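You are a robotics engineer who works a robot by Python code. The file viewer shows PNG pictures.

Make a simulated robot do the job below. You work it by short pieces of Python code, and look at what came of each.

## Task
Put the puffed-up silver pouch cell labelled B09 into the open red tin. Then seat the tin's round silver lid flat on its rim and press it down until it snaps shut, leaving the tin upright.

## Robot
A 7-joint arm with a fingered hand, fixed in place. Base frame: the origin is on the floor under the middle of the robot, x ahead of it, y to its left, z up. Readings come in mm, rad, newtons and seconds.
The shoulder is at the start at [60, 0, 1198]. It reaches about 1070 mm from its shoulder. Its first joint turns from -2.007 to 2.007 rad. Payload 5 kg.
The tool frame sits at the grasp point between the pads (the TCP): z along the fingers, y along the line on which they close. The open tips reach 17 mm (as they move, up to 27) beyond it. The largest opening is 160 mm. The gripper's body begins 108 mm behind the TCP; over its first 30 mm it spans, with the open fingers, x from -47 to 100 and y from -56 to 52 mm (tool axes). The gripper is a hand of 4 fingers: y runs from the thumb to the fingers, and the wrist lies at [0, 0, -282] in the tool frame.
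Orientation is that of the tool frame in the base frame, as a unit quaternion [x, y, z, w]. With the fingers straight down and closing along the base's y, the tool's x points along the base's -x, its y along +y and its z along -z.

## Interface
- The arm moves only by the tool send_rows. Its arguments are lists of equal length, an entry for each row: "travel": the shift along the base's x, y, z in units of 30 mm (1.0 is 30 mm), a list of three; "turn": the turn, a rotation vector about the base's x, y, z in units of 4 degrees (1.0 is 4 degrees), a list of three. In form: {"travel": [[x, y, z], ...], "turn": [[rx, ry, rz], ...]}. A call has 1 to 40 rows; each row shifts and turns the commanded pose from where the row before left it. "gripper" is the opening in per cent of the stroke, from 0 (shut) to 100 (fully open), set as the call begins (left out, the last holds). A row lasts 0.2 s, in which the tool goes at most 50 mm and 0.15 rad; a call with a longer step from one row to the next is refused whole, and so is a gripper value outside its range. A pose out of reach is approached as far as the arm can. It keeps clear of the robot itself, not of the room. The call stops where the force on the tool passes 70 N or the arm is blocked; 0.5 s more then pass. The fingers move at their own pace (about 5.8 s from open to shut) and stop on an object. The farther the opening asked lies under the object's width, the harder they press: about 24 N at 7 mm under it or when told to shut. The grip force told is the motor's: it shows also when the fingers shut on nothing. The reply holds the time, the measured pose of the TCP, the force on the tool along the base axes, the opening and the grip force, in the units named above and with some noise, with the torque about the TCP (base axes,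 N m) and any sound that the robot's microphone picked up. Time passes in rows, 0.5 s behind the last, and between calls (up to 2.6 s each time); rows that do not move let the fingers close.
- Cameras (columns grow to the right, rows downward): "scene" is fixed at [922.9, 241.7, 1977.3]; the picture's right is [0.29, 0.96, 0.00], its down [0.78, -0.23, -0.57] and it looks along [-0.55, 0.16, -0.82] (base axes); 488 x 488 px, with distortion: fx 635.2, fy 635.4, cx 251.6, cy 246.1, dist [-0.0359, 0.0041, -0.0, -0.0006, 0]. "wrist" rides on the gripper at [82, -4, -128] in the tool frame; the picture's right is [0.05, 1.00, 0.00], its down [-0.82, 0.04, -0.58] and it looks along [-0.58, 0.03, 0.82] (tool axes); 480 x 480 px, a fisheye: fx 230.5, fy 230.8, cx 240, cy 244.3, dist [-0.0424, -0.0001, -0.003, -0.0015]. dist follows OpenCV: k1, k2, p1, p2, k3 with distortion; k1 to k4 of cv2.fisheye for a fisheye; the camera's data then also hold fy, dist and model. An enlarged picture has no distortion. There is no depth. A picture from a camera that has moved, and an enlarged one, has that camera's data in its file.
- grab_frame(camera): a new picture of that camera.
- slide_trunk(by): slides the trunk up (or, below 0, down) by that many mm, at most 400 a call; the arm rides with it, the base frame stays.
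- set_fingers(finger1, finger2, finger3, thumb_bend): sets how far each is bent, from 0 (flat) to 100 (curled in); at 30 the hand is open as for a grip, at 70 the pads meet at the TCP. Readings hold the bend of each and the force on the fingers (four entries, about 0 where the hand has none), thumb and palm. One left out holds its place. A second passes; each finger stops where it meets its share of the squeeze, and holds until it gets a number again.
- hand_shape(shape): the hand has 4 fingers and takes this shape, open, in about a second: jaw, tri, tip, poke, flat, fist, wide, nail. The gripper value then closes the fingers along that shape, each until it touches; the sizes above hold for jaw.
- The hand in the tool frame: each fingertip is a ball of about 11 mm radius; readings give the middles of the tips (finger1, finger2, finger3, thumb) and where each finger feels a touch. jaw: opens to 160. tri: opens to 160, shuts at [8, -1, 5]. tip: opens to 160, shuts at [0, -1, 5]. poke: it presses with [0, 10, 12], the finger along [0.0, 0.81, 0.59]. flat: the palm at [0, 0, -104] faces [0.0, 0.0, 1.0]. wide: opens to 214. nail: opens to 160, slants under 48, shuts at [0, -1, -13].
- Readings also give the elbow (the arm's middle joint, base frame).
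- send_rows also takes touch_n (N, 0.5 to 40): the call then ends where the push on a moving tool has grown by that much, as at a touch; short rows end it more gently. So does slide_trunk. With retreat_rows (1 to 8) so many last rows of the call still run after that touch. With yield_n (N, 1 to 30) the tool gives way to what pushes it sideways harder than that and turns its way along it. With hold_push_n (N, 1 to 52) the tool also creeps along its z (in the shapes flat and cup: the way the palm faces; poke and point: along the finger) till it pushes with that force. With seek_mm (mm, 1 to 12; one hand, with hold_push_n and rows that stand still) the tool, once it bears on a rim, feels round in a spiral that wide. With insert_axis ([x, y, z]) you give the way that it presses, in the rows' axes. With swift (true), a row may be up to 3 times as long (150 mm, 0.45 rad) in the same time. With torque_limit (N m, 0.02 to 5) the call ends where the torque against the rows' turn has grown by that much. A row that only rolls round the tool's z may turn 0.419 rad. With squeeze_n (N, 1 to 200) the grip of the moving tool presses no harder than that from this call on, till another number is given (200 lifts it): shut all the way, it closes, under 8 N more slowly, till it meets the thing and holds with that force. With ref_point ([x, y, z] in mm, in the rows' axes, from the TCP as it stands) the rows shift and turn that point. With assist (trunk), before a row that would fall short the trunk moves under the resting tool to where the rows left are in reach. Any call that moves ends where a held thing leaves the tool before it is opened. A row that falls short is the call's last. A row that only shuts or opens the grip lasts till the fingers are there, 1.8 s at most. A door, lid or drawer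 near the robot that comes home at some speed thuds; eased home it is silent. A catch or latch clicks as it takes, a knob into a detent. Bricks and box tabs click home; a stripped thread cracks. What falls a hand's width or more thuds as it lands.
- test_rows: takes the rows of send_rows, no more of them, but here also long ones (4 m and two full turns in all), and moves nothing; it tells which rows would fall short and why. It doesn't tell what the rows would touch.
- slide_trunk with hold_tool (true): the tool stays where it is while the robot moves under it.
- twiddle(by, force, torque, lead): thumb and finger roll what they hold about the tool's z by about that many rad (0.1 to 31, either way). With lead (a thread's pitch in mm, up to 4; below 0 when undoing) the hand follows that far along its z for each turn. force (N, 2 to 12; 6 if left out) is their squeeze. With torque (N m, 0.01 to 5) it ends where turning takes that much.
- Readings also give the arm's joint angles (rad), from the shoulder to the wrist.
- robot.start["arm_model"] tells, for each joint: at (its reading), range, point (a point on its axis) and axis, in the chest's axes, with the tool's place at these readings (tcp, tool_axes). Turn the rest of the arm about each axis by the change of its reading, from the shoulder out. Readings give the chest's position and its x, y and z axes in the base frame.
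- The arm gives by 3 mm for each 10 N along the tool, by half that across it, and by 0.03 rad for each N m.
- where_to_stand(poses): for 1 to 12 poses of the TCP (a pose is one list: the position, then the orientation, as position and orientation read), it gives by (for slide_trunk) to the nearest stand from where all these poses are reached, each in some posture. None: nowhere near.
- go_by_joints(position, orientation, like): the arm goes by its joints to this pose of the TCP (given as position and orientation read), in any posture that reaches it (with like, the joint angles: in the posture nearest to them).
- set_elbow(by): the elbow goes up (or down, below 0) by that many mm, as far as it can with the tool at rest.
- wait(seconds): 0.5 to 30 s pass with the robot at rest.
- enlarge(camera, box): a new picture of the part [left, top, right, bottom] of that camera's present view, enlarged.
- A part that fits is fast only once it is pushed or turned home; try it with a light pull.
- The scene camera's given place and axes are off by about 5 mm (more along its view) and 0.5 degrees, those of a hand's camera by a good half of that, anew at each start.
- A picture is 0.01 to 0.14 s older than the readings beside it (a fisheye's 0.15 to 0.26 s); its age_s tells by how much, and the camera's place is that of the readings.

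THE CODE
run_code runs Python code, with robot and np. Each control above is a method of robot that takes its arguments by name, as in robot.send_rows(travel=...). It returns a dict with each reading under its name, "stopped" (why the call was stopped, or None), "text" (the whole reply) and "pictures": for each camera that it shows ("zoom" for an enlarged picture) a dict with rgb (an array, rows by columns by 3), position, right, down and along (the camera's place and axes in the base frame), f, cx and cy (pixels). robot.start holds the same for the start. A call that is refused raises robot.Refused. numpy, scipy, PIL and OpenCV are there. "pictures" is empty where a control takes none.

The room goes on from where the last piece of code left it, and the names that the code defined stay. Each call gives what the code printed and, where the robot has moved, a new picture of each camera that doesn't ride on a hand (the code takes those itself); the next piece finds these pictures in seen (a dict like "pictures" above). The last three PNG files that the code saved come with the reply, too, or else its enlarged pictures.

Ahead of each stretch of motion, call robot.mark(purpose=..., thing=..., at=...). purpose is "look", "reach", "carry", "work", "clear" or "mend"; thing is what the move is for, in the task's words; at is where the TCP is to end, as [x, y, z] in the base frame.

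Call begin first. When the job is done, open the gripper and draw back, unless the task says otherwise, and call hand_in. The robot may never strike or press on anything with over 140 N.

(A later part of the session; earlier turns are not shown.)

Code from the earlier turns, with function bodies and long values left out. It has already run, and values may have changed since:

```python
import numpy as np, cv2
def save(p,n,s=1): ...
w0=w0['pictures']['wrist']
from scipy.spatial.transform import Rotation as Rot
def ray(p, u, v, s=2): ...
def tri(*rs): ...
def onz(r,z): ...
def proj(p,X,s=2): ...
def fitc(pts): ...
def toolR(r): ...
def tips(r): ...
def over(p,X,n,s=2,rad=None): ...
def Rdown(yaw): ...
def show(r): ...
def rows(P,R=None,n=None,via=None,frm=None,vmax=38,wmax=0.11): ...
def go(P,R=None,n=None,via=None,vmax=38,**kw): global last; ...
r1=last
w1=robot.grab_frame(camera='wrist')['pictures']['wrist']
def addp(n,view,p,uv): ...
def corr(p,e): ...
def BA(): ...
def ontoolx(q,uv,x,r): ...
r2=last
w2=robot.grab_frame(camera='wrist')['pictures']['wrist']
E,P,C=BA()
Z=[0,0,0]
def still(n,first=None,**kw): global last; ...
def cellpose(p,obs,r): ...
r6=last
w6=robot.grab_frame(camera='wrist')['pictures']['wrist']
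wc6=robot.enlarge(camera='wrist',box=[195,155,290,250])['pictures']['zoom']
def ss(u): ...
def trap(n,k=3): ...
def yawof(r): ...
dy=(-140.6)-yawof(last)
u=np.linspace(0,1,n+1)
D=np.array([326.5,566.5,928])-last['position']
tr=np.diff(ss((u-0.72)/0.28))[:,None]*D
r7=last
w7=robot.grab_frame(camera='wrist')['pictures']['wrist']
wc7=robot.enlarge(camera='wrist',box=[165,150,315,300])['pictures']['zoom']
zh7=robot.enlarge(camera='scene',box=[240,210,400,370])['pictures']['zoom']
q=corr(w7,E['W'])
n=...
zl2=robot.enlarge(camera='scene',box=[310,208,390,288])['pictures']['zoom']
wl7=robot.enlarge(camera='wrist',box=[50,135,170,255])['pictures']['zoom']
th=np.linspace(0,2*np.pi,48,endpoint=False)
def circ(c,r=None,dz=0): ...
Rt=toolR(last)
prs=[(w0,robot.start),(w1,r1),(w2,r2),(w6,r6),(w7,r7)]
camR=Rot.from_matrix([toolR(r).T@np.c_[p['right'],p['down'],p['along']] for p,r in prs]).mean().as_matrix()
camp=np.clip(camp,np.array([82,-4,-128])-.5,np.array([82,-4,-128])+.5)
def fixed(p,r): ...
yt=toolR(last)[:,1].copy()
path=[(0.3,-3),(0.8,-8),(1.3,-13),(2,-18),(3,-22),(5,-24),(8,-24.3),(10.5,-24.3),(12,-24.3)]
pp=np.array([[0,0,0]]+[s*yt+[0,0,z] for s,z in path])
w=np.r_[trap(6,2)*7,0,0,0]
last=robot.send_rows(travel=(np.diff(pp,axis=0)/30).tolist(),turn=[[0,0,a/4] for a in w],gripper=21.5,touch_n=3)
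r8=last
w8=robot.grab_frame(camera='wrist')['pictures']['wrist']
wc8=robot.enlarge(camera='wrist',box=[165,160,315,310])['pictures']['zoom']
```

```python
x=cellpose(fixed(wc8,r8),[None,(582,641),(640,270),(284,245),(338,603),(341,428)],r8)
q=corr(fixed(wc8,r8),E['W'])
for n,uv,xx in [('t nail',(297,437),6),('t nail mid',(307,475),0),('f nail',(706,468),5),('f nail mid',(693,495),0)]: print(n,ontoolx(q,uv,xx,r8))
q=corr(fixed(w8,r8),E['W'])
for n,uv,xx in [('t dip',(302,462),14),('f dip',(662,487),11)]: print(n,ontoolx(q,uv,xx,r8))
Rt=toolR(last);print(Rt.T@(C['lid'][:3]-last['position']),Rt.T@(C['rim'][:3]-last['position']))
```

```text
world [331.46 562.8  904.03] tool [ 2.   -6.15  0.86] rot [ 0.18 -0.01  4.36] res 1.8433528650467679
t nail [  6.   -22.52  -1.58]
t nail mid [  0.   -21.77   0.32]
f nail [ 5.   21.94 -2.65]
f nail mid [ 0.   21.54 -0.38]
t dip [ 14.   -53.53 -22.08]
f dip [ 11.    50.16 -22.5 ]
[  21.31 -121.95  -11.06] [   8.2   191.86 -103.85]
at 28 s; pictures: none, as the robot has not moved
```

```python
Rt=toolR(last);d=Rt@[1.5,-5.3,0];d[2]=0
tr=[d*.5,d*.5+[0,0,-.5],[0,0,-1.5],[0,0,-1.5],[0,0,-1.2],[0,0,-1],[0,0,-1],[0,0,-1],[0,0,-1]]
robot.mark(purpose='reach',thing='pouch cell B09',at=(np.array(last['position'])+d+[0,0,-5]).tolist())
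last=robot.send_rows(travel=(np.array(tr)/30).tolist(),turn=[Z]*len(tr),touch_n=3); show(last)
wc9=robot.enlarge(camera='wrist',box=[165,160,315,310])['pictures']['zoom']; save(wc9,'wc9.png',2)
t=last.get('touch') or [None]*4
ok=last['stopped'] and t[0] is None and t[2] is None and all(a is None or (abs(a[1])<36 and a[2]>-5) for a in t)
print(ok)
if ok:
    still(6,gripper=0,squeeze_n=5,hold_push_n=3)
    wc10=robot.enlarge(camera='wrist',box=[165,160,315,310])['pictures']['zoom']; save(wc10,'wc10.png',2)
```

```text
stopped stopped in row 8: the force on the tool changed by as much as was asked; the commanded pose now lies on the row's line, as far along as the tool got; t 30.1; position [331.7, 562.7, 898.6]; orientation [0.919, 0.395, -0.001, 0.0]; force [-0.5, -0.1, 1.1]; ft_torque [0.0, 0.0, 0.01]; grip_width 34.3; grip_force 0.0; bend [3.0, 66.0, 2.0, 51.0]; finger forces [0.0, 1.4, 0.1, 0.1, 0.1, 0.0]; fingertips [[30.0, 122.0, -12.0], [0.0, 27.7, -11.8], [-30.2, 124.9, -14.1], [-0.1, -31.0, -14.2]]; 
 {'touch': [None, [2.2, 21.4, -1.1], None, None], "joints allow a turn about the tool's z of": [2.269, -5.061], 'stopped in row 8': "the force on the tool changed by as much as was asked; the commanded pose now lies on the row's line, as far along as the tool got"}
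True
stopped None; t 32.0; position [332.5, 560.0, 902.8]; orientation [0.919, 0.395, 0.002, 0.01]; force [2.4, -1.8, 7.6]; ft_torque [-0.54, -0.51, 0.1]; grip_width 26.8; grip_force 4.4; bend [12.0, 69.0, 11.0, 53.0]; finger forces [2.0, 4.3, 4.5, 0.0, 4.4, 0.0]; fingertips [[29.8, 113.4, -5.0], [-0.7, 23.1, -12.0], [-30.5, 112.5, -3.7], [0.6, -27.1, -14.3]]; 
 {'mean force': [1.71, -1.73, 4.8], 'touch': [[29.7, 112.2, 3.8], [0.2, 16.2, -1.5], [-30.6, 112.3, 4.1], [0.0, -19.7, -2.2]], "joints allow a turn about the tool's z of": [2.269, -5.061]}
at 32 s; pictures: scene, wc9.png, wc10.png
```

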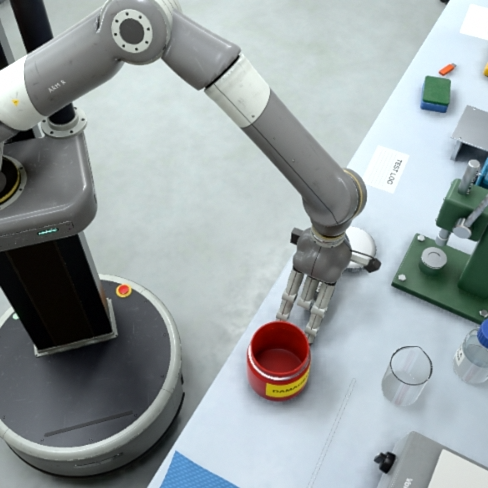

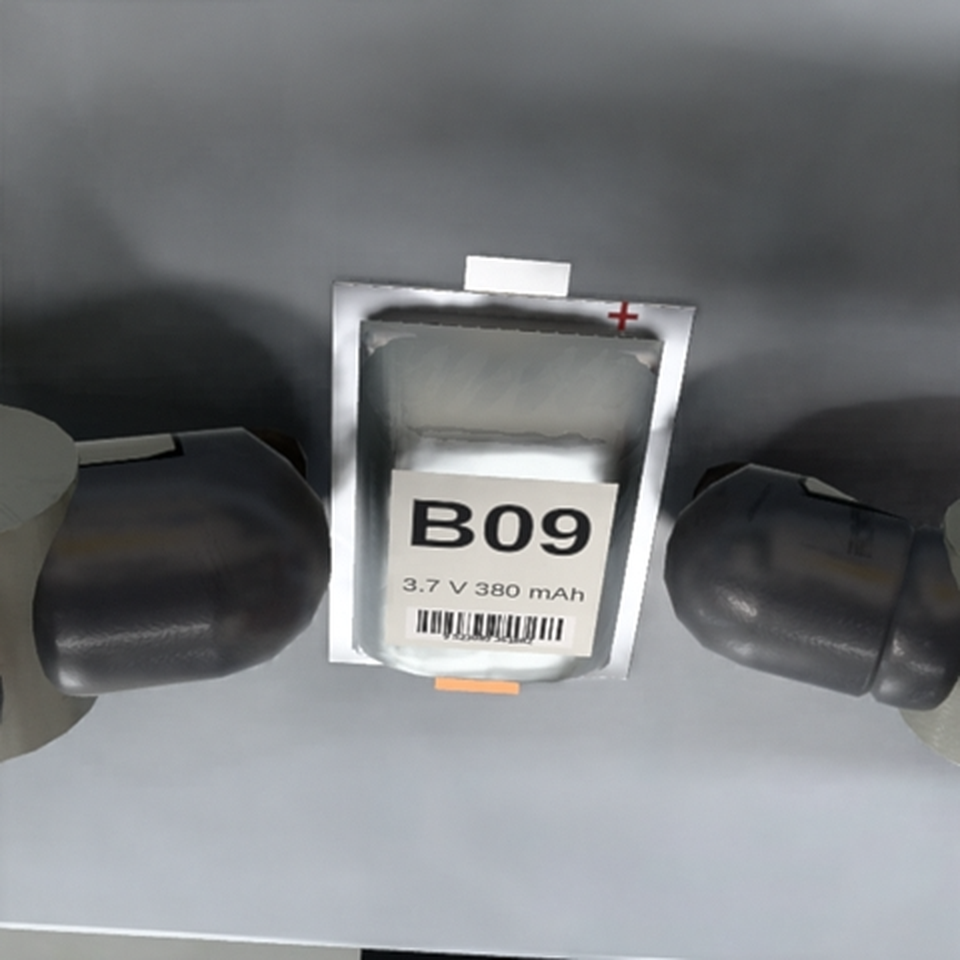

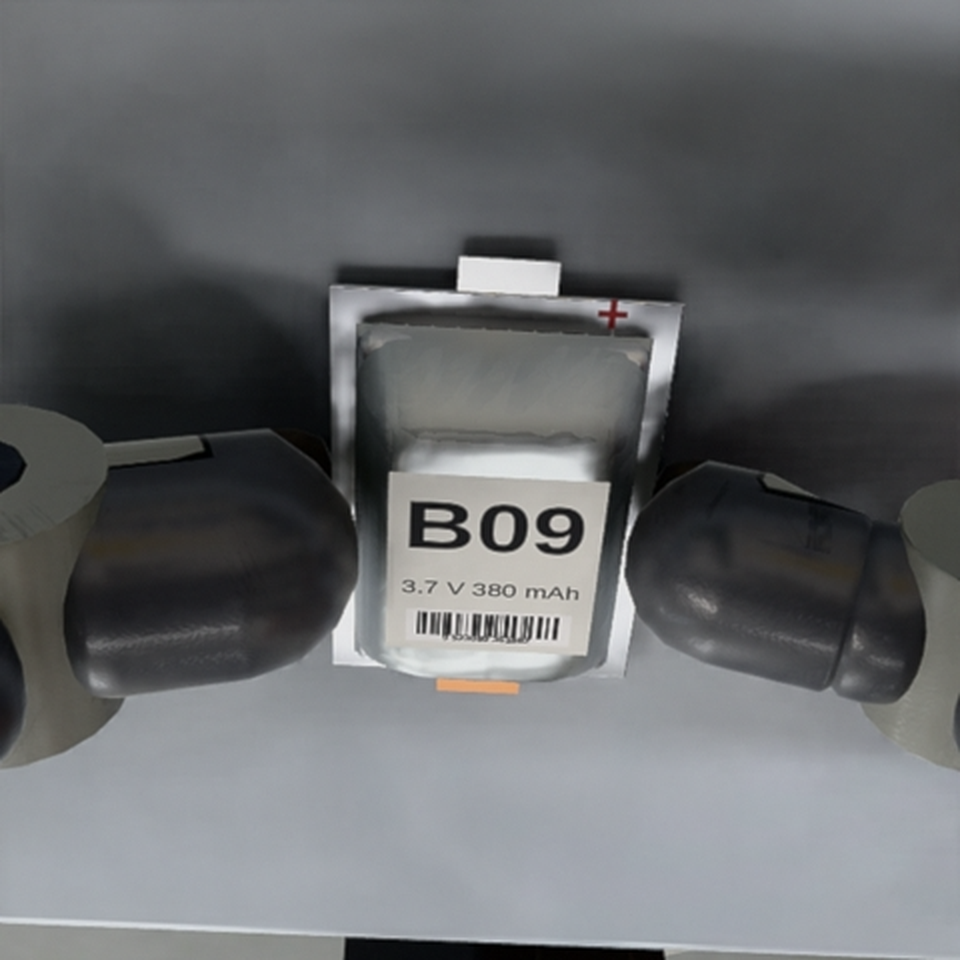

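```python
r10=last
robot.mark(purpose='carry',thing='pouch cell B09',at=[330,563,917])
last=robot.set_fingers(finger1=5,finger3=5); show(last)
if last['finger forces'][1]>2 and last['finger forces'][4]>2:
    last=robot.send_rows(travel=[[-.03,.03,4/30],[-.04,.04,8/30],[-.03,.03,4/30]],turn=[Z]*3); show(last)
wc11=robot.enlarge(camera='wrist',box=[165,160,315,310])['pictures']['zoom']; save(wc11,'wc11.png',2)
```

```text
stopped None; t 32.8; position [330.8, 561.4, 899.7]; orientation [0.918, 0.396, -0.001, 0.006]; force [0.7, 1.3, 3.7]; ft_torque [-0.26, -0.15, 0.01]; grip_width 136.2; grip_force 6.1; bend [5.0, 69.0, 8.0, 53.0]; finger forces [0.0, 4.4, 2.9, 0.1, 4.4, 0.0]; fingertips [[29.1, 120.8, -12.1], [-0.7, 23.1, -12.0], [-30.2, 115.8, -7.8], [0.6, -27.1, -14.3]]; 
 {'mean force': [1.18, -0.38, 4.0], 'touch': [None, [0.6, 16.2, -2.1], [-29.9, 115.8, 1.9], [0.1, -18.9, -1.9]]}
stopped stopped in row 3: the held thing left the tool; the commanded pose is now the measured one; t 34.0; position [329.9, 564.3, 915.7]; orientation [0.918, 0.396, -0.003, 0.0]; force [-0.1, -0.4, 1.0]; ft_torque [0.01, 0.0, 0.0]; grip_width 130.9; grip_force 0.1; bend [6.0, 72.0, 11.0, 54.0]; finger forces [0.1, 0.0, 0.0, 0.1, 0.0, 0.0]; fingertips [[29.6, 118.7, -10.7], [-0.1, 19.2, -13.5], [-30.6, 113.5, -6.1], [0.0, -23.7, -15.2]]; 
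 {"joints allow a turn about the tool's z of": [2.269, -5.061], 'stopped in row 3': 'the held thing left the tool; the commanded pose is now the measured one'}
at 34 s; pictures: scene, wc11.png
```

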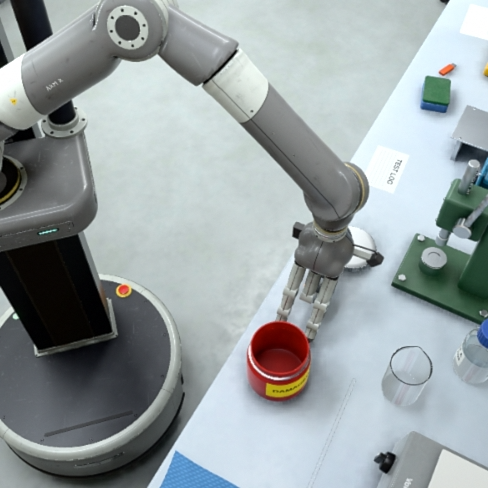

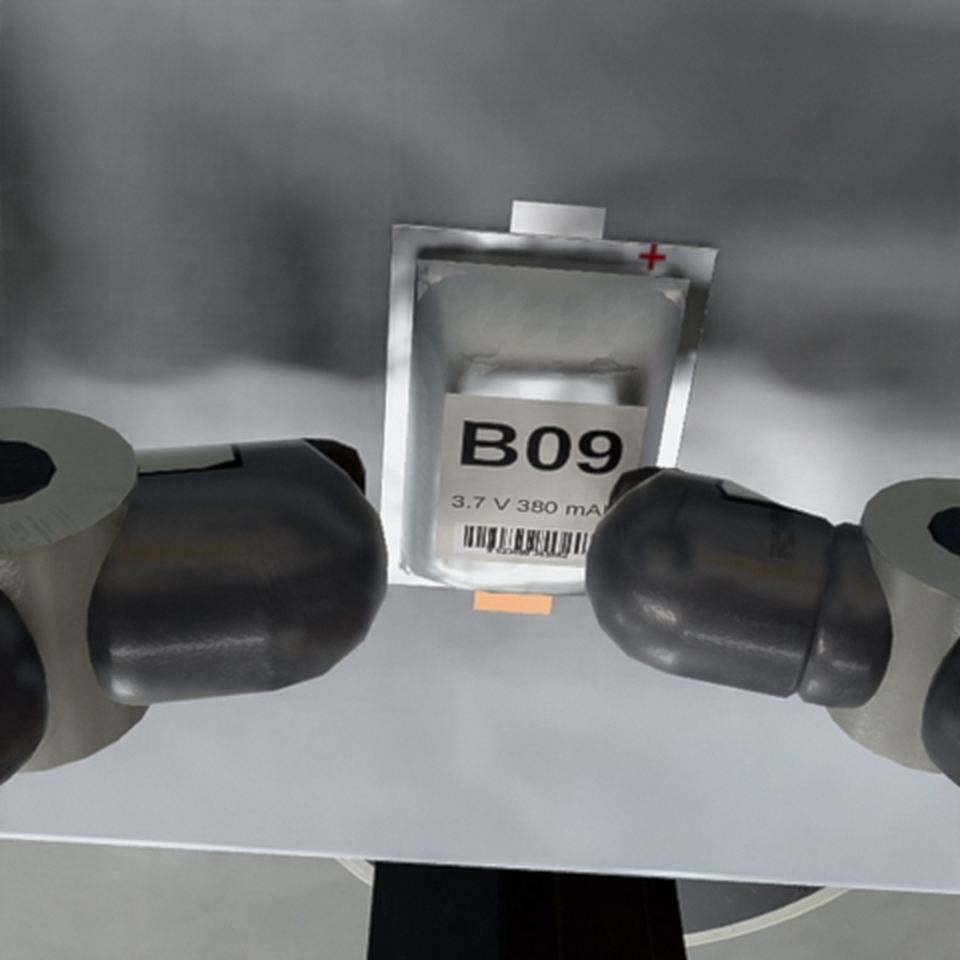

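```python
r11=last
x=cellpose(fixed(wc11,r11),[None,None,(719,250),(394,224),(432,555),(446,393)],r11)
yawc=40.4+np.degrees(x[5])-180; print(yawc,yawof(last))
Rn=Rdown(-134.5)*Rot.from_euler('x',-1.0,degrees=True)
print('tool y z-comp',Rn.as_matrix()[2,1])
T=x[:3]+Rn.apply([0,1.0,0]); T[2]=902
print(T)
robot.mark(purpose='mend',thing='pouch cell B09',at=[T[0],T[1],898])
go(T,Rn,n=5,via=[[T[0],T[1],915]],gripper=21.5)
wc12=robot.enlarge(camera='wrist',box=[165,160,315,310])['pictures']['zoom']; save(wc12,'wc12.png',2)
```

```text
world [332.38 561.48 901.79] tool [-0.27  3.77 13.91] rot [ 2.11 -0.52  3.96] res 2.463979648106772
-135.64194851164797 -133.33229270458432
tool y z-comp 0.01745240643728351
[333.09 560.78 902.  ]
stopped None; t 35.4; position [332.4, 561.3, 902.0]; orientation [0.922, 0.387, 0.004, 0.006]; force [0.1, 0.0, -0.3]; ft_torque [-0.02, 0.05, -0.02]; grip_width 33.5; grip_force 0.0; bend [2.0, 66.0, 1.0, 51.0]; finger forces [0.0, 0.1, 0.0, 0.1, 0.0, 0.0]; fingertips [[30.2, 124.0, -12.7], [0.1, 27.4, -12.1], [-29.8, 124.0, -14.1], [-0.2, -29.8, -14.5]]; 
 {"joints allow a turn about the tool's z of": [2.269, -5.061]}
at 35 s; pictures: scene, wc12.png
```

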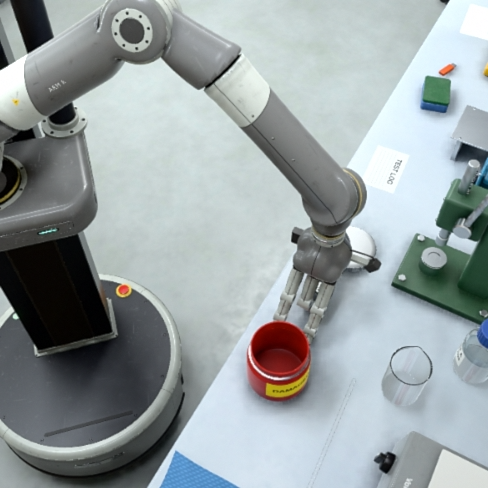

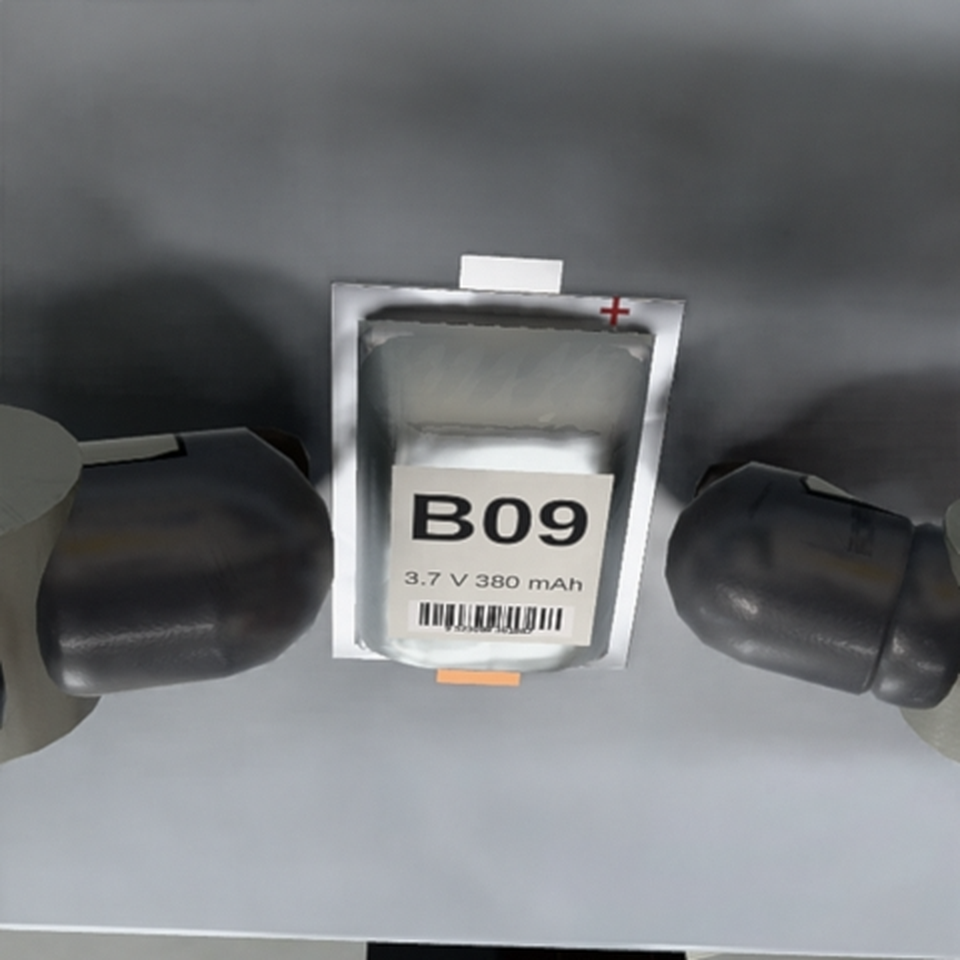

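```python
last=robot.send_rows(travel=[[0,0,-1.5/30],[0,0,-1/30]]+[Z]*3,turn=[Z]*5,hold_push_n=4); show(last)
print(last['text'][-400:])
wc13=robot.enlarge(camera='wrist',box=[185,175,299,289])['pictures']['zoom']; save(wc13,'wc13.png',2)
```

```text
stopped None; t 36.6; position [333.2, 562.1, 898.0]; orientation [0.922, 0.387, 0.005, 0.005]; force [-0.9, -0.1, 5.2]; ft_torque [0.07, 0.08, 0.04]; grip_width 34.4; grip_force 0.1; bend [2.0, 66.0, 1.0, 51.0]; finger forces [0.0, 1.4, 0.0, 0.0, 3.3, 0.0]; fingertips [[30.2, 124.0, -12.7], [-0.1, 28.4, -11.9], [-29.8, 124.0, -14.1], [-0.2, -29.8, -14.5]]; 
 {'mean force': [-0.72, -0.68, 4.93], 'touch': [None, [-2.8, 20.3, -0.8], None, [-0.2, -30.2, -2.1]], "joints allow a turn about the tool's z of": [2.269, -5.061]}
124.0, -14.1], [-0.2, -29.8, -14.5]]
touch: [-, [-2.8, 20.3, -0.8], -, [-0.2, -30.2, -2.1]]
joint angles: [-1.445, 0.904, -0.475, 1.499, 0.213, 0.998, 1.316]
elbow: [117.2, 321.9, 1409.1]
joints allow a turn about the tool's z of: [2.269, -5.061]
trunk travel left (down, up): [-808.0, 182.0]
chest position: [-0.4, -0.4, 1198.6]
chest axes: [[1.0, 0.0, 0.0002], [0.0, 1.0, 0.0], [-0.0002, 0.0, 1.0]]
at 37 s; pictures: scene, wc13.png
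```

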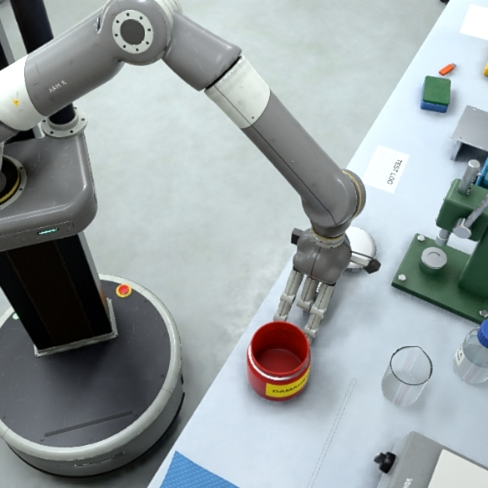

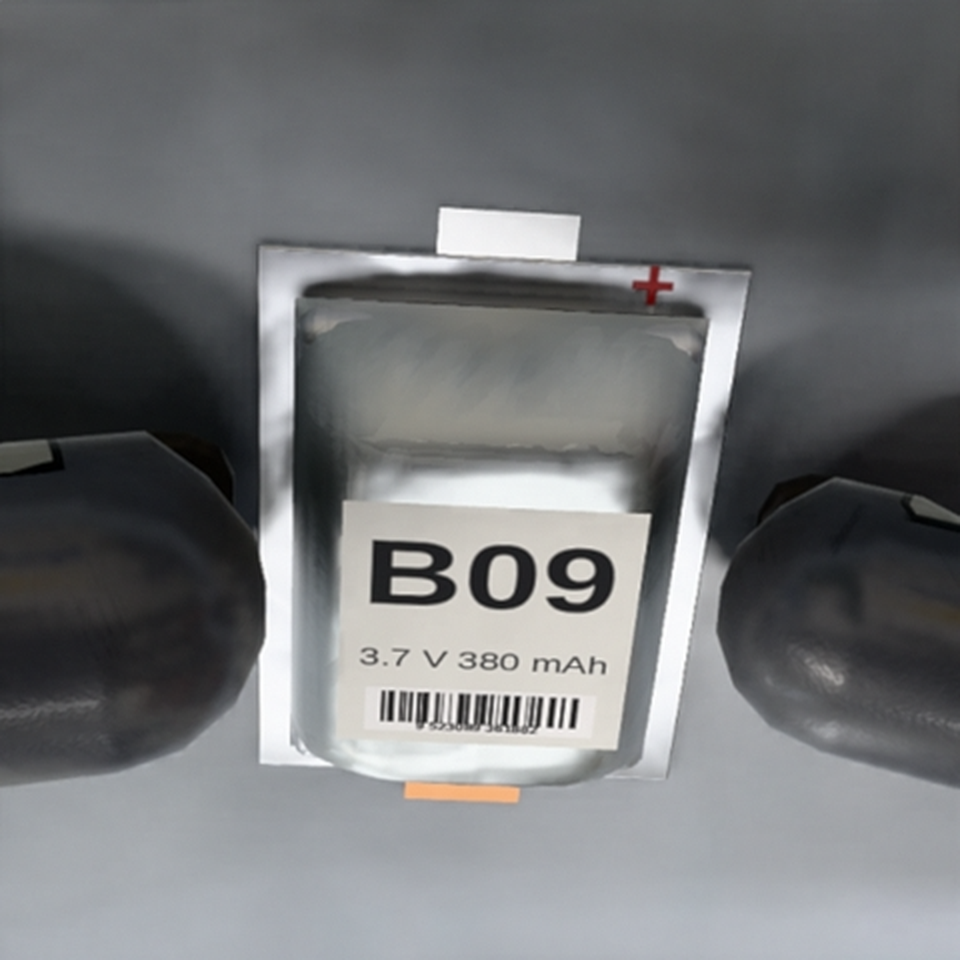

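```python
still(1,gripper=12.5,squeeze_n=6)
wc14=robot.enlarge(camera='wrist',box=[185,175,299,289])['pictures']['zoom']; save(wc14,'wc14.png',2)
```

```text
stopped None; t 37.7; position [334.5, 561.3, 898.9]; orientation [0.922, 0.386, 0.006, 0.008]; force [0.8, -0.9, 4.2]; ft_torque [-0.27, -0.27, 0.0]; grip_width 27.1; grip_force 5.7; bend [9.0, 69.0, 9.0, 52.0]; finger forces [2.2, 3.9, 1.4, 0.0, 5.1, 0.1]; fingertips [[29.5, 117.0, -8.1], [-0.5, 22.8, -12.3], [-30.2, 116.5, -8.3], [0.1, -27.2, -14.2]]; 
 {'mean force': [-0.34, 0.07, 4.41], 'touch': [[29.6, 115.9, 0.8], [0.3, 16.7, -2.2], [-29.6, 117.2, 0.9], [-0.5, -20.5, -1.7]], "joints allow a turn about the tool's z of": [2.269, -5.061]}
at 38 s; pictures: scene, wc14.png
```

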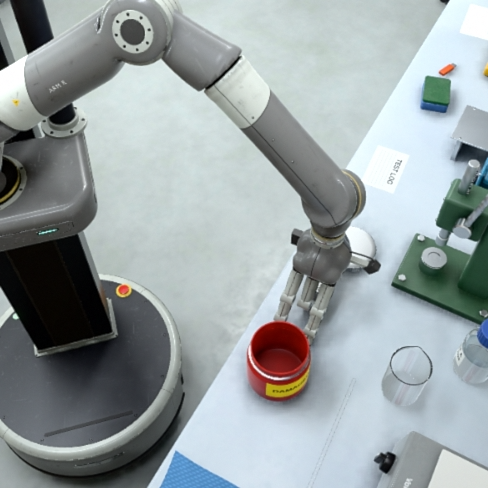

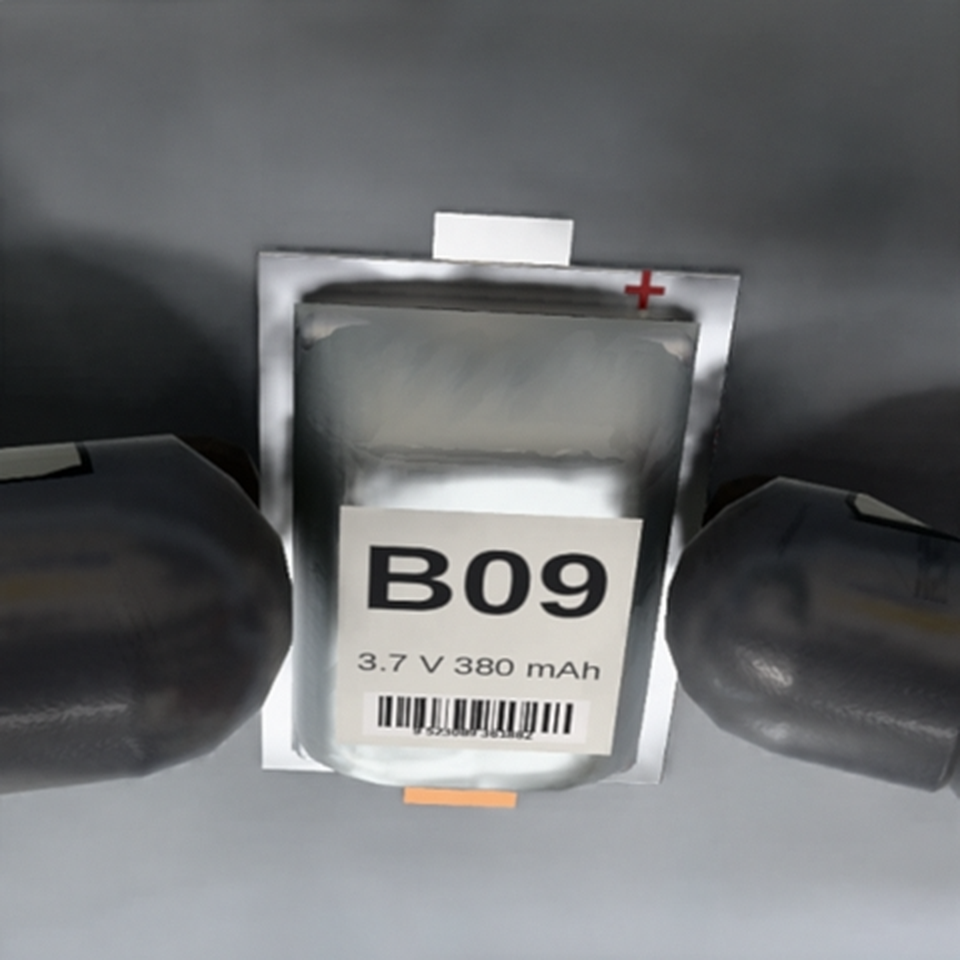

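```python
r14=last
robot.mark(purpose='carry',thing='pouch cell B09',at=[333,562,907])
last=robot.send_rows(travel=[[0,0,4/30],[0,0,6/30]],turn=[Z]*2); show(last)
wc15=robot.enlarge(camera='wrist',box=[185,175,299,289])['pictures']['zoom']; save(wc15,'wc15.png',2)
```

```text
stopped None; t 38.7; position [333.4, 561.3, 908.7]; orientation [0.922, 0.386, 0.007, 0.012]; force [0.6, -1.9, 2.1]; ft_torque [-0.23, -0.14, -0.05]; grip_width 26.1; grip_force 5.7; bend [22.0, 69.0, 22.0, 53.0]; finger forces [1.1, 4.5, 1.7, 0.0, 4.7, 0.0]; fingertips [[30.1, 101.0, 1.9], [-0.5, 22.8, -12.3], [-29.2, 101.4, 0.3], [0.5, -27.7, -13.8]]; 
 {'touch': [[30.0, 101.3, 10.6], [0.6, 17.3, -2.0], [-30.1, 101.2, 10.9], [0.2, -19.0, -1.8]], "joints allow a turn about the tool's z of": [2.269, -5.061]}
at 39 s; pictures: scene, wc15.png
```

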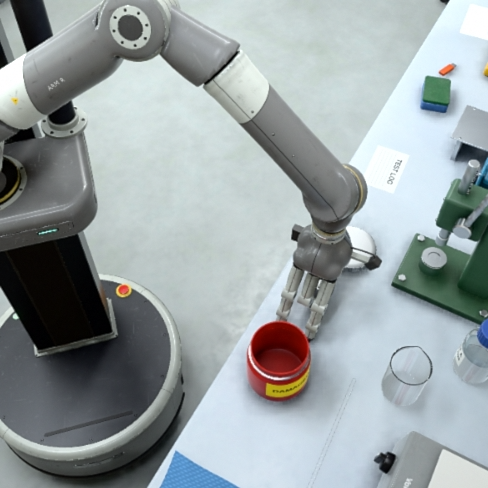

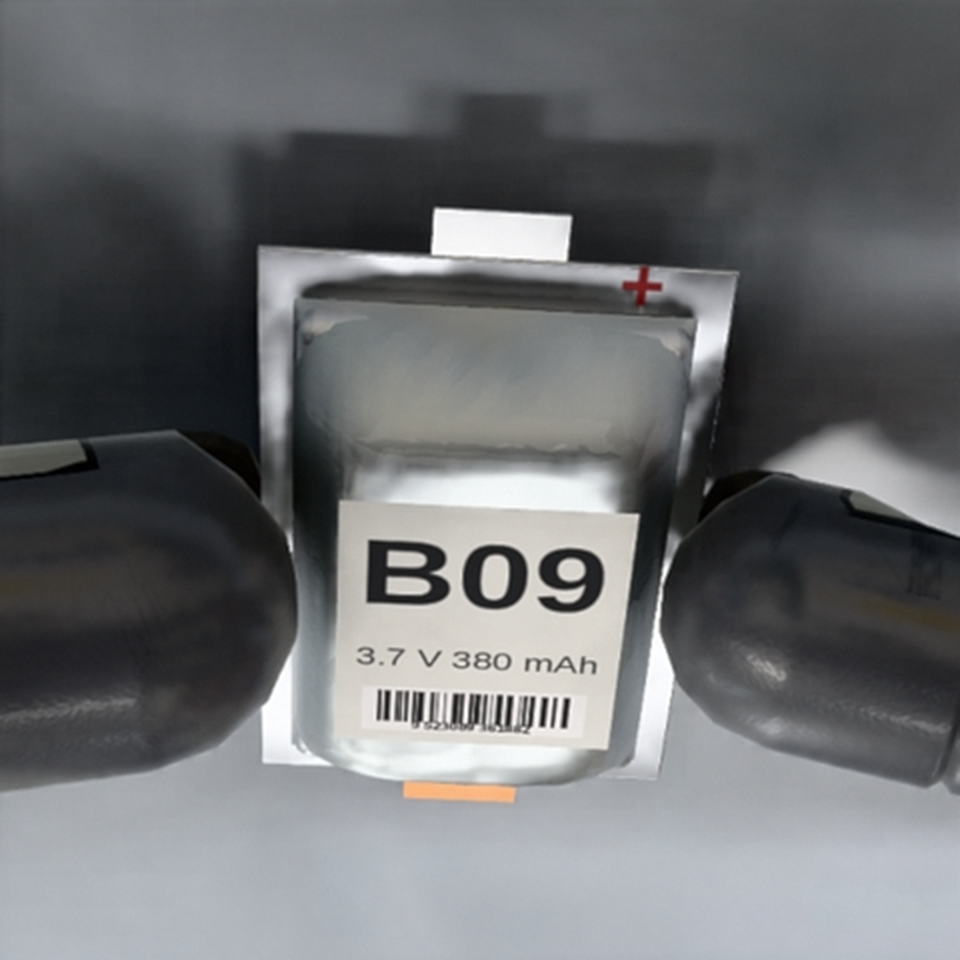

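```python
r15=last
last=robot.set_fingers(finger1=17,finger3=17); show(last)
r16=last
wc16=robot.enlarge(camera='wrist',box=[185,175,299,289])['pictures']['zoom']; save(wc16,'wc16.png',2)
def shift(a,b,box):
    l,t,r,bt=[v//2 for v in box]
    A=cv2.cvtColor(a['rgb'],cv2.COLOR_RGB2GRAY).astype(np.float32);B=cv2.cvtColor(b['rgb'],cv2.COLOR_RGB2GRAY).astype(np.float32)
    Wm=np.array([[1,0,l],[0,1,t]],np.float32)
    c,Wm=cv2.findTransformECC(A[t:bt,l:r],B,Wm,cv2.MOTION_TRANSLATION,(3,100,1e-6),None,3)
    return (Wm[:,2]-[l,t])*2
for a,b in ((wc14,wc15),(wc15,wc16)):
    print([shift(a,b,bx) for bx in ([350,520,620,740],[410,190,600,280],[10,410,120,490],[830,480,950,540])])
zt2=robot.enlarge(camera='scene',box=[234,315,324,405])['pictures']['zoom']; over(corr(zt2,E['S']),circ(C['rim']),'zt2.png')
```

```text
stopped None; t 39.7; position [333.7, 561.7, 907.8]; orientation [0.922, 0.386, 0.005, 0.009]; force [1.1, -0.5, 0.3]; ft_torque [-0.01, -0.01, 0.02]; grip_width 123.1; grip_force 4.5; bend [17.0, 69.0, 17.0, 53.0]; finger forces [0.0, 4.6, 0.1, 0.0, 4.6, 0.0]; fingertips [[29.4, 106.8, -2.2], [-0.5, 22.8, -12.3], [-30.7, 106.8, -1.9], [0.5, -27.7, -13.8]]; 
 {'mean force': [-0.16, 0.04, 1.02], 'touch': [None, [0.1, 17.1, -2.1], None, [0.2, -19.1, -2.1]]}
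Traceback (most recent call last):
  File "code31", line 12, in <module>
    print([shift(a,b,bx) for bx in ([350,520,620,740],[410,190,600,280],[10,410,120,490],[830,480,950,540])])
           ~~~~~^^^^^^^^
  File "code31", line 9, in shift
    c,Wm=cv2.findTransformECC(A[t:bt,l:r],B,Wm,cv2.MOTION_TRANSLATION,(3,100,1e-6),None,3)
         ~~~~~~~~~~~~~~~~~~~~^^^^^^^^^^^^^^^^^^^^^^^^^^^^^^^^^^^^^^^^^^^^^^^^^^^^^^^^^^^^^
cv2.error: OpenCV(4.12.0) /io/opencv/modules/video/src/ecc.cpp:589: error: (-7:Iterations do not converge) The algorithm stopped before its convergence. The correlation is going to be minimized. Images may be uncorrelated or non-overlapped in function 'findTransformECC'
at 40 s; pictures: scene, wc16.png
```

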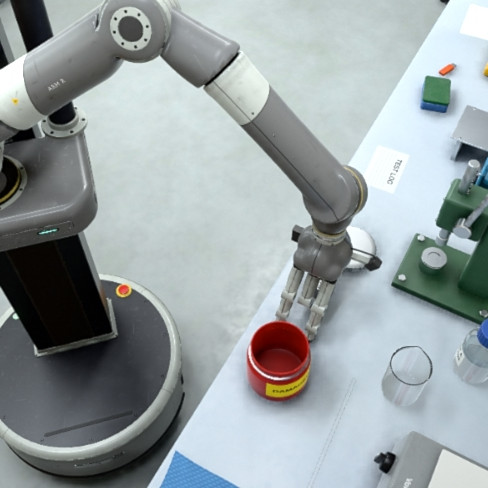

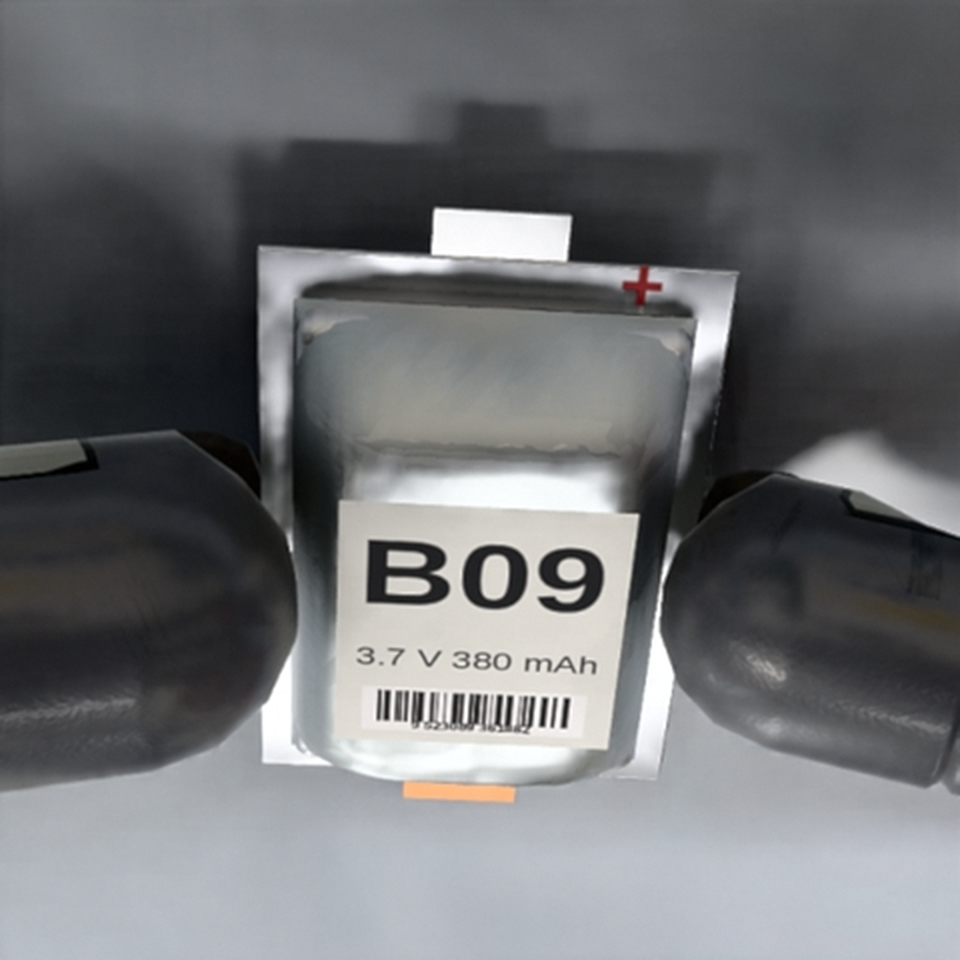

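```python
Rn=Rdown(-134.5); yt=Rn.apply([0,1,0]); xt=Rn.apply([1,0,0])
T=np.r_[C['rim'][:2],1018]+2*yt
p0=np.array(last['position'])
via=[p0+[0,0,110],p0+[0,0,150],p0+[0,0,150]+40*yt,T+[0,0,35]-20*yt]
rw=rows(T,Rn,n=20,via=via)
pp=p0+np.cumsum(np.array(rw['travel'])*30,0)
def cl(X,r):
    dr=np.linalg.norm(X[:2]-C['rim'][:2])-56; dz=X[2]-1008
    return np.hypot(max(dr,0),max(dz,0))-r
print([round(min(cl(p+107*yt+30*xt+[0,0,2],13),cl(p+107*yt-30*xt+[0,0,2],13),cl(p+20*yt,0))) for p in pp])
print(robot.test_rows(**rw)['text'])
if min(min(cl(p+107*yt+30*xt+[0,0,2],13),cl(p+107*yt-30*xt+[0,0,2],13)) for p in pp)>12:
    robot.mark(purpose='carry',thing='pouch cell B09',at=[T[0],T[1],1000])
    last=robot.send_rows(**rw); show(last)
r17=last
w17=robot.grab_frame(camera='wrist')['pictures']['wrist']
wt17=robot.enlarge(camera='wrist',box=[140,120,345,325])['pictures']['zoom']; over(corr(fixed(wt17,last),E['W']),circ(C['rim']),'wt17.png')
zt17=robot.enlarge(camera='scene',box=[215,285,345,415])['pictures']['zoom']; over(corr(zt17,E['S']),circ(C['rim']),'zt17.png')
```

```text
[22, 22, 22, 22, 22, 21, 18, 15, 18, 26, 30, 30, 28, 25, 25, 28, 22, 17, 12, 10]
every row is in reach
fingertips at the last pose, as now bent (base frame): [[576.0, 375.0, 1019.0], [495.0, 412.0, 1029.0], [534.0, 332.0, 1019.0], [460.0, 447.0, 1032.0]]
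stopped None; t 44.0; position [478.3, 428.5, 1016.5]; orientation [0.922, 0.386, -0.002, 0.001]; force [0.8, -0.3, 0.5]; ft_torque [-0.02, 0.01, 0.02]; grip_width 123.1; grip_force 4.9; bend [17.0, 69.0, 17.0, 53.0]; finger forces [0.1, 4.6, 0.0, 0.0, 4.7, 0.0]; fingertips [[29.4, 106.8, -2.2], [-0.5, 22.8, -12.3], [-30.7, 106.8, -1.9], [0.5, -27.7, -13.8]]; 
 {'touch': [None, [0.0, 17.4, -1.2], None, [0.3, -19.2, -1.7]], "joints allow a turn about the tool's z of": [3.491, -4.538]}
at 44 s; pictures: scene, wt17.png, zt17.png
```

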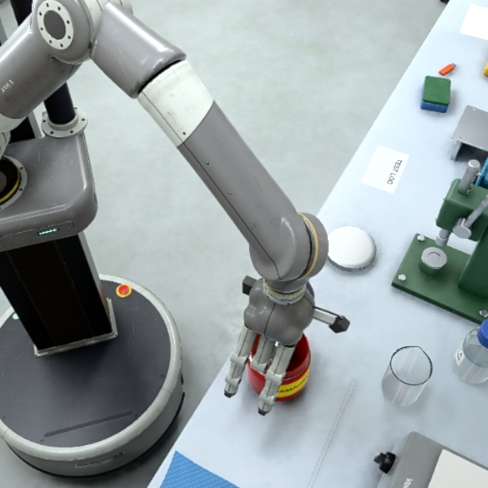

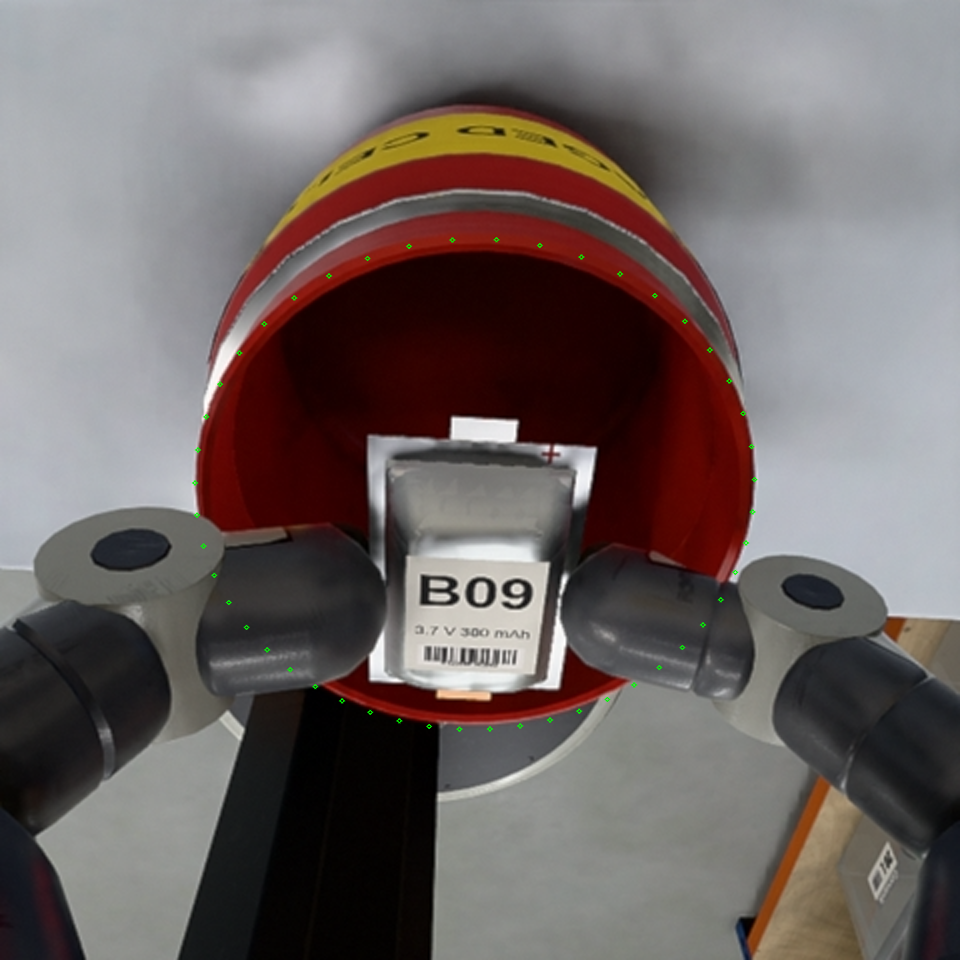

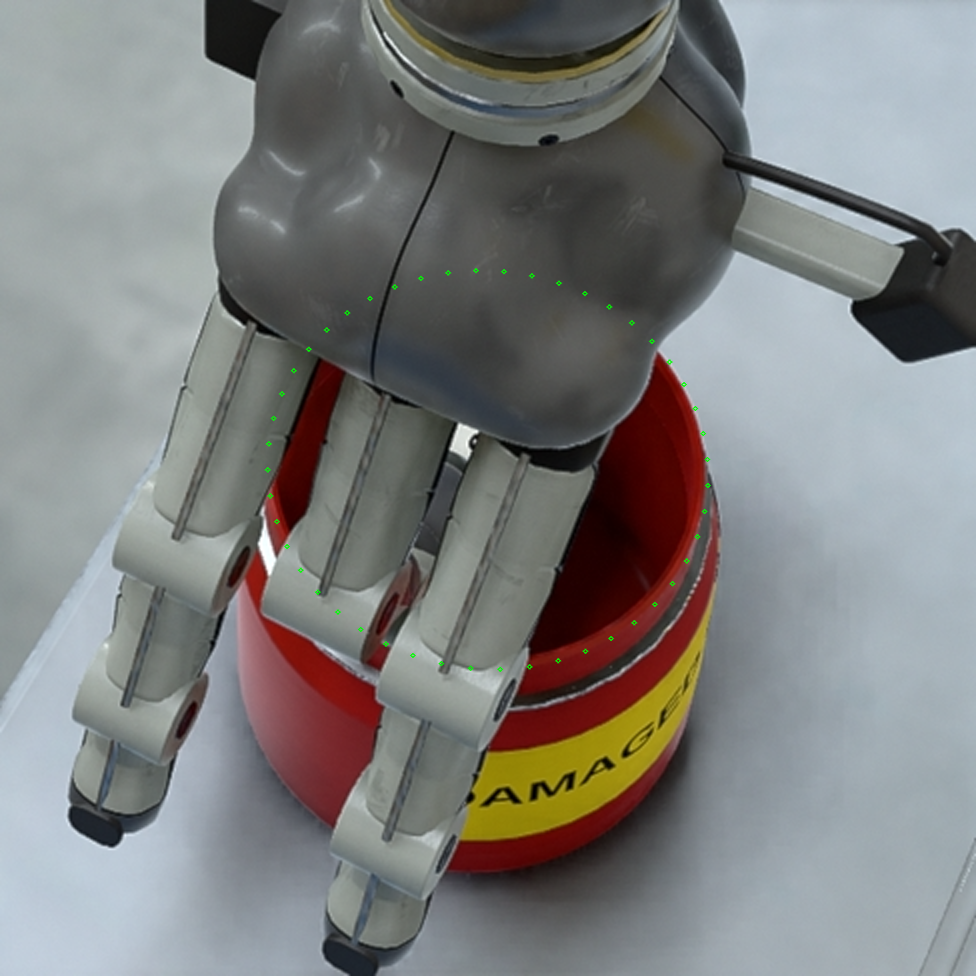

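```python
robot.mark(purpose='carry',thing='pouch cell B09',at=[479.3,428.8,1000.5])
go([479.3,428.8,1000.5],None,n=5,touch_n=3)
r18=last
wt18=robot.enlarge(camera='wrist',box=[130,130,350,350])['pictures']['zoom']; over(corr(fixed(wt18,last),E['W']),circ(C['rim']),'wt18.png')
robot.mark(purpose='clear',thing='pouch cell B09',at=list(last['position']))
still(1,gripper=21.5)
print(last['text'][-300:])
r19=last
wt19=robot.enlarge(camera='wrist',box=[130,130,350,350])['pictures']['zoom']; save(wt19,'wt19.png',2)
```

```text
stopped None; t 45.4; position [480.1, 428.9, 1001.1]; orientation [0.922, 0.386, -0.002, 0.001]; force [-0.4, -0.4, -0.4]; ft_torque [0.0, -0.01, 0.02]; grip_width 123.1; grip_force 4.6; bend [17.0, 69.0, 17.0, 53.0]; finger forces [0.0, 4.5, 0.0, 0.0, 4.7, 0.0]; fingertips [[29.4, 106.8, -2.2], [-0.5, 22.8, -12.3], [-30.7, 106.8, -1.9], [0.5, -27.7, -13.8]]; 
 {'touch': [None, [0.3, 17.5, -1.9], None, [0.2, -18.5, -2.0]], "joints allow a turn about the tool's z of": [3.316, -4.538]}
stopped None; t 46.5; position [480.2, 428.6, 1001.2]; orientation [0.922, 0.386, -0.002, 0.001]; force [0.7, -0.6, 0.3]; ft_torque [0.04, 0.04, 0.02]; grip_width 33.6; grip_force 0.1; bend [17.0, 67.0, 17.0, 50.0]; finger forces [0.0, 0.2, 0.1, 0.0, 0.8, 0.0]; fingertips [[29.4, 106.8, -2.2], [0.3, 26.7, -11.5], [-30.7, 106.8, -1.9], [0.3, -30.3, -14.8]]; 
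 {'mean force': [0.19, -0.04, 0.32], 'touch': [None, None, None, [-0.5, -48.3, -7.0]], "joints allow a turn about the tool's z of": [3.316, -4.538], 'heard': 'thud'}
8, 0.703, -0.545, 1.574, 0.098, 1.154, 0.969]
elbow: [186.0, 247.4, 1471.6]
joints allow a turn about the tool's z of: [3.316, -4.538]
trunk travel left (down, up): [-808.0, 182.0]
chest position: [-0.1, -0.2, 1198.3]
chest axes: [[1.0, 0.0, 0.0], [0.0, 1.0, -0.0002], [0.0, 0.0002, 1.0]]
heard: thud
at 47 s; pictures: scene, wt18.png, wt19.png
```

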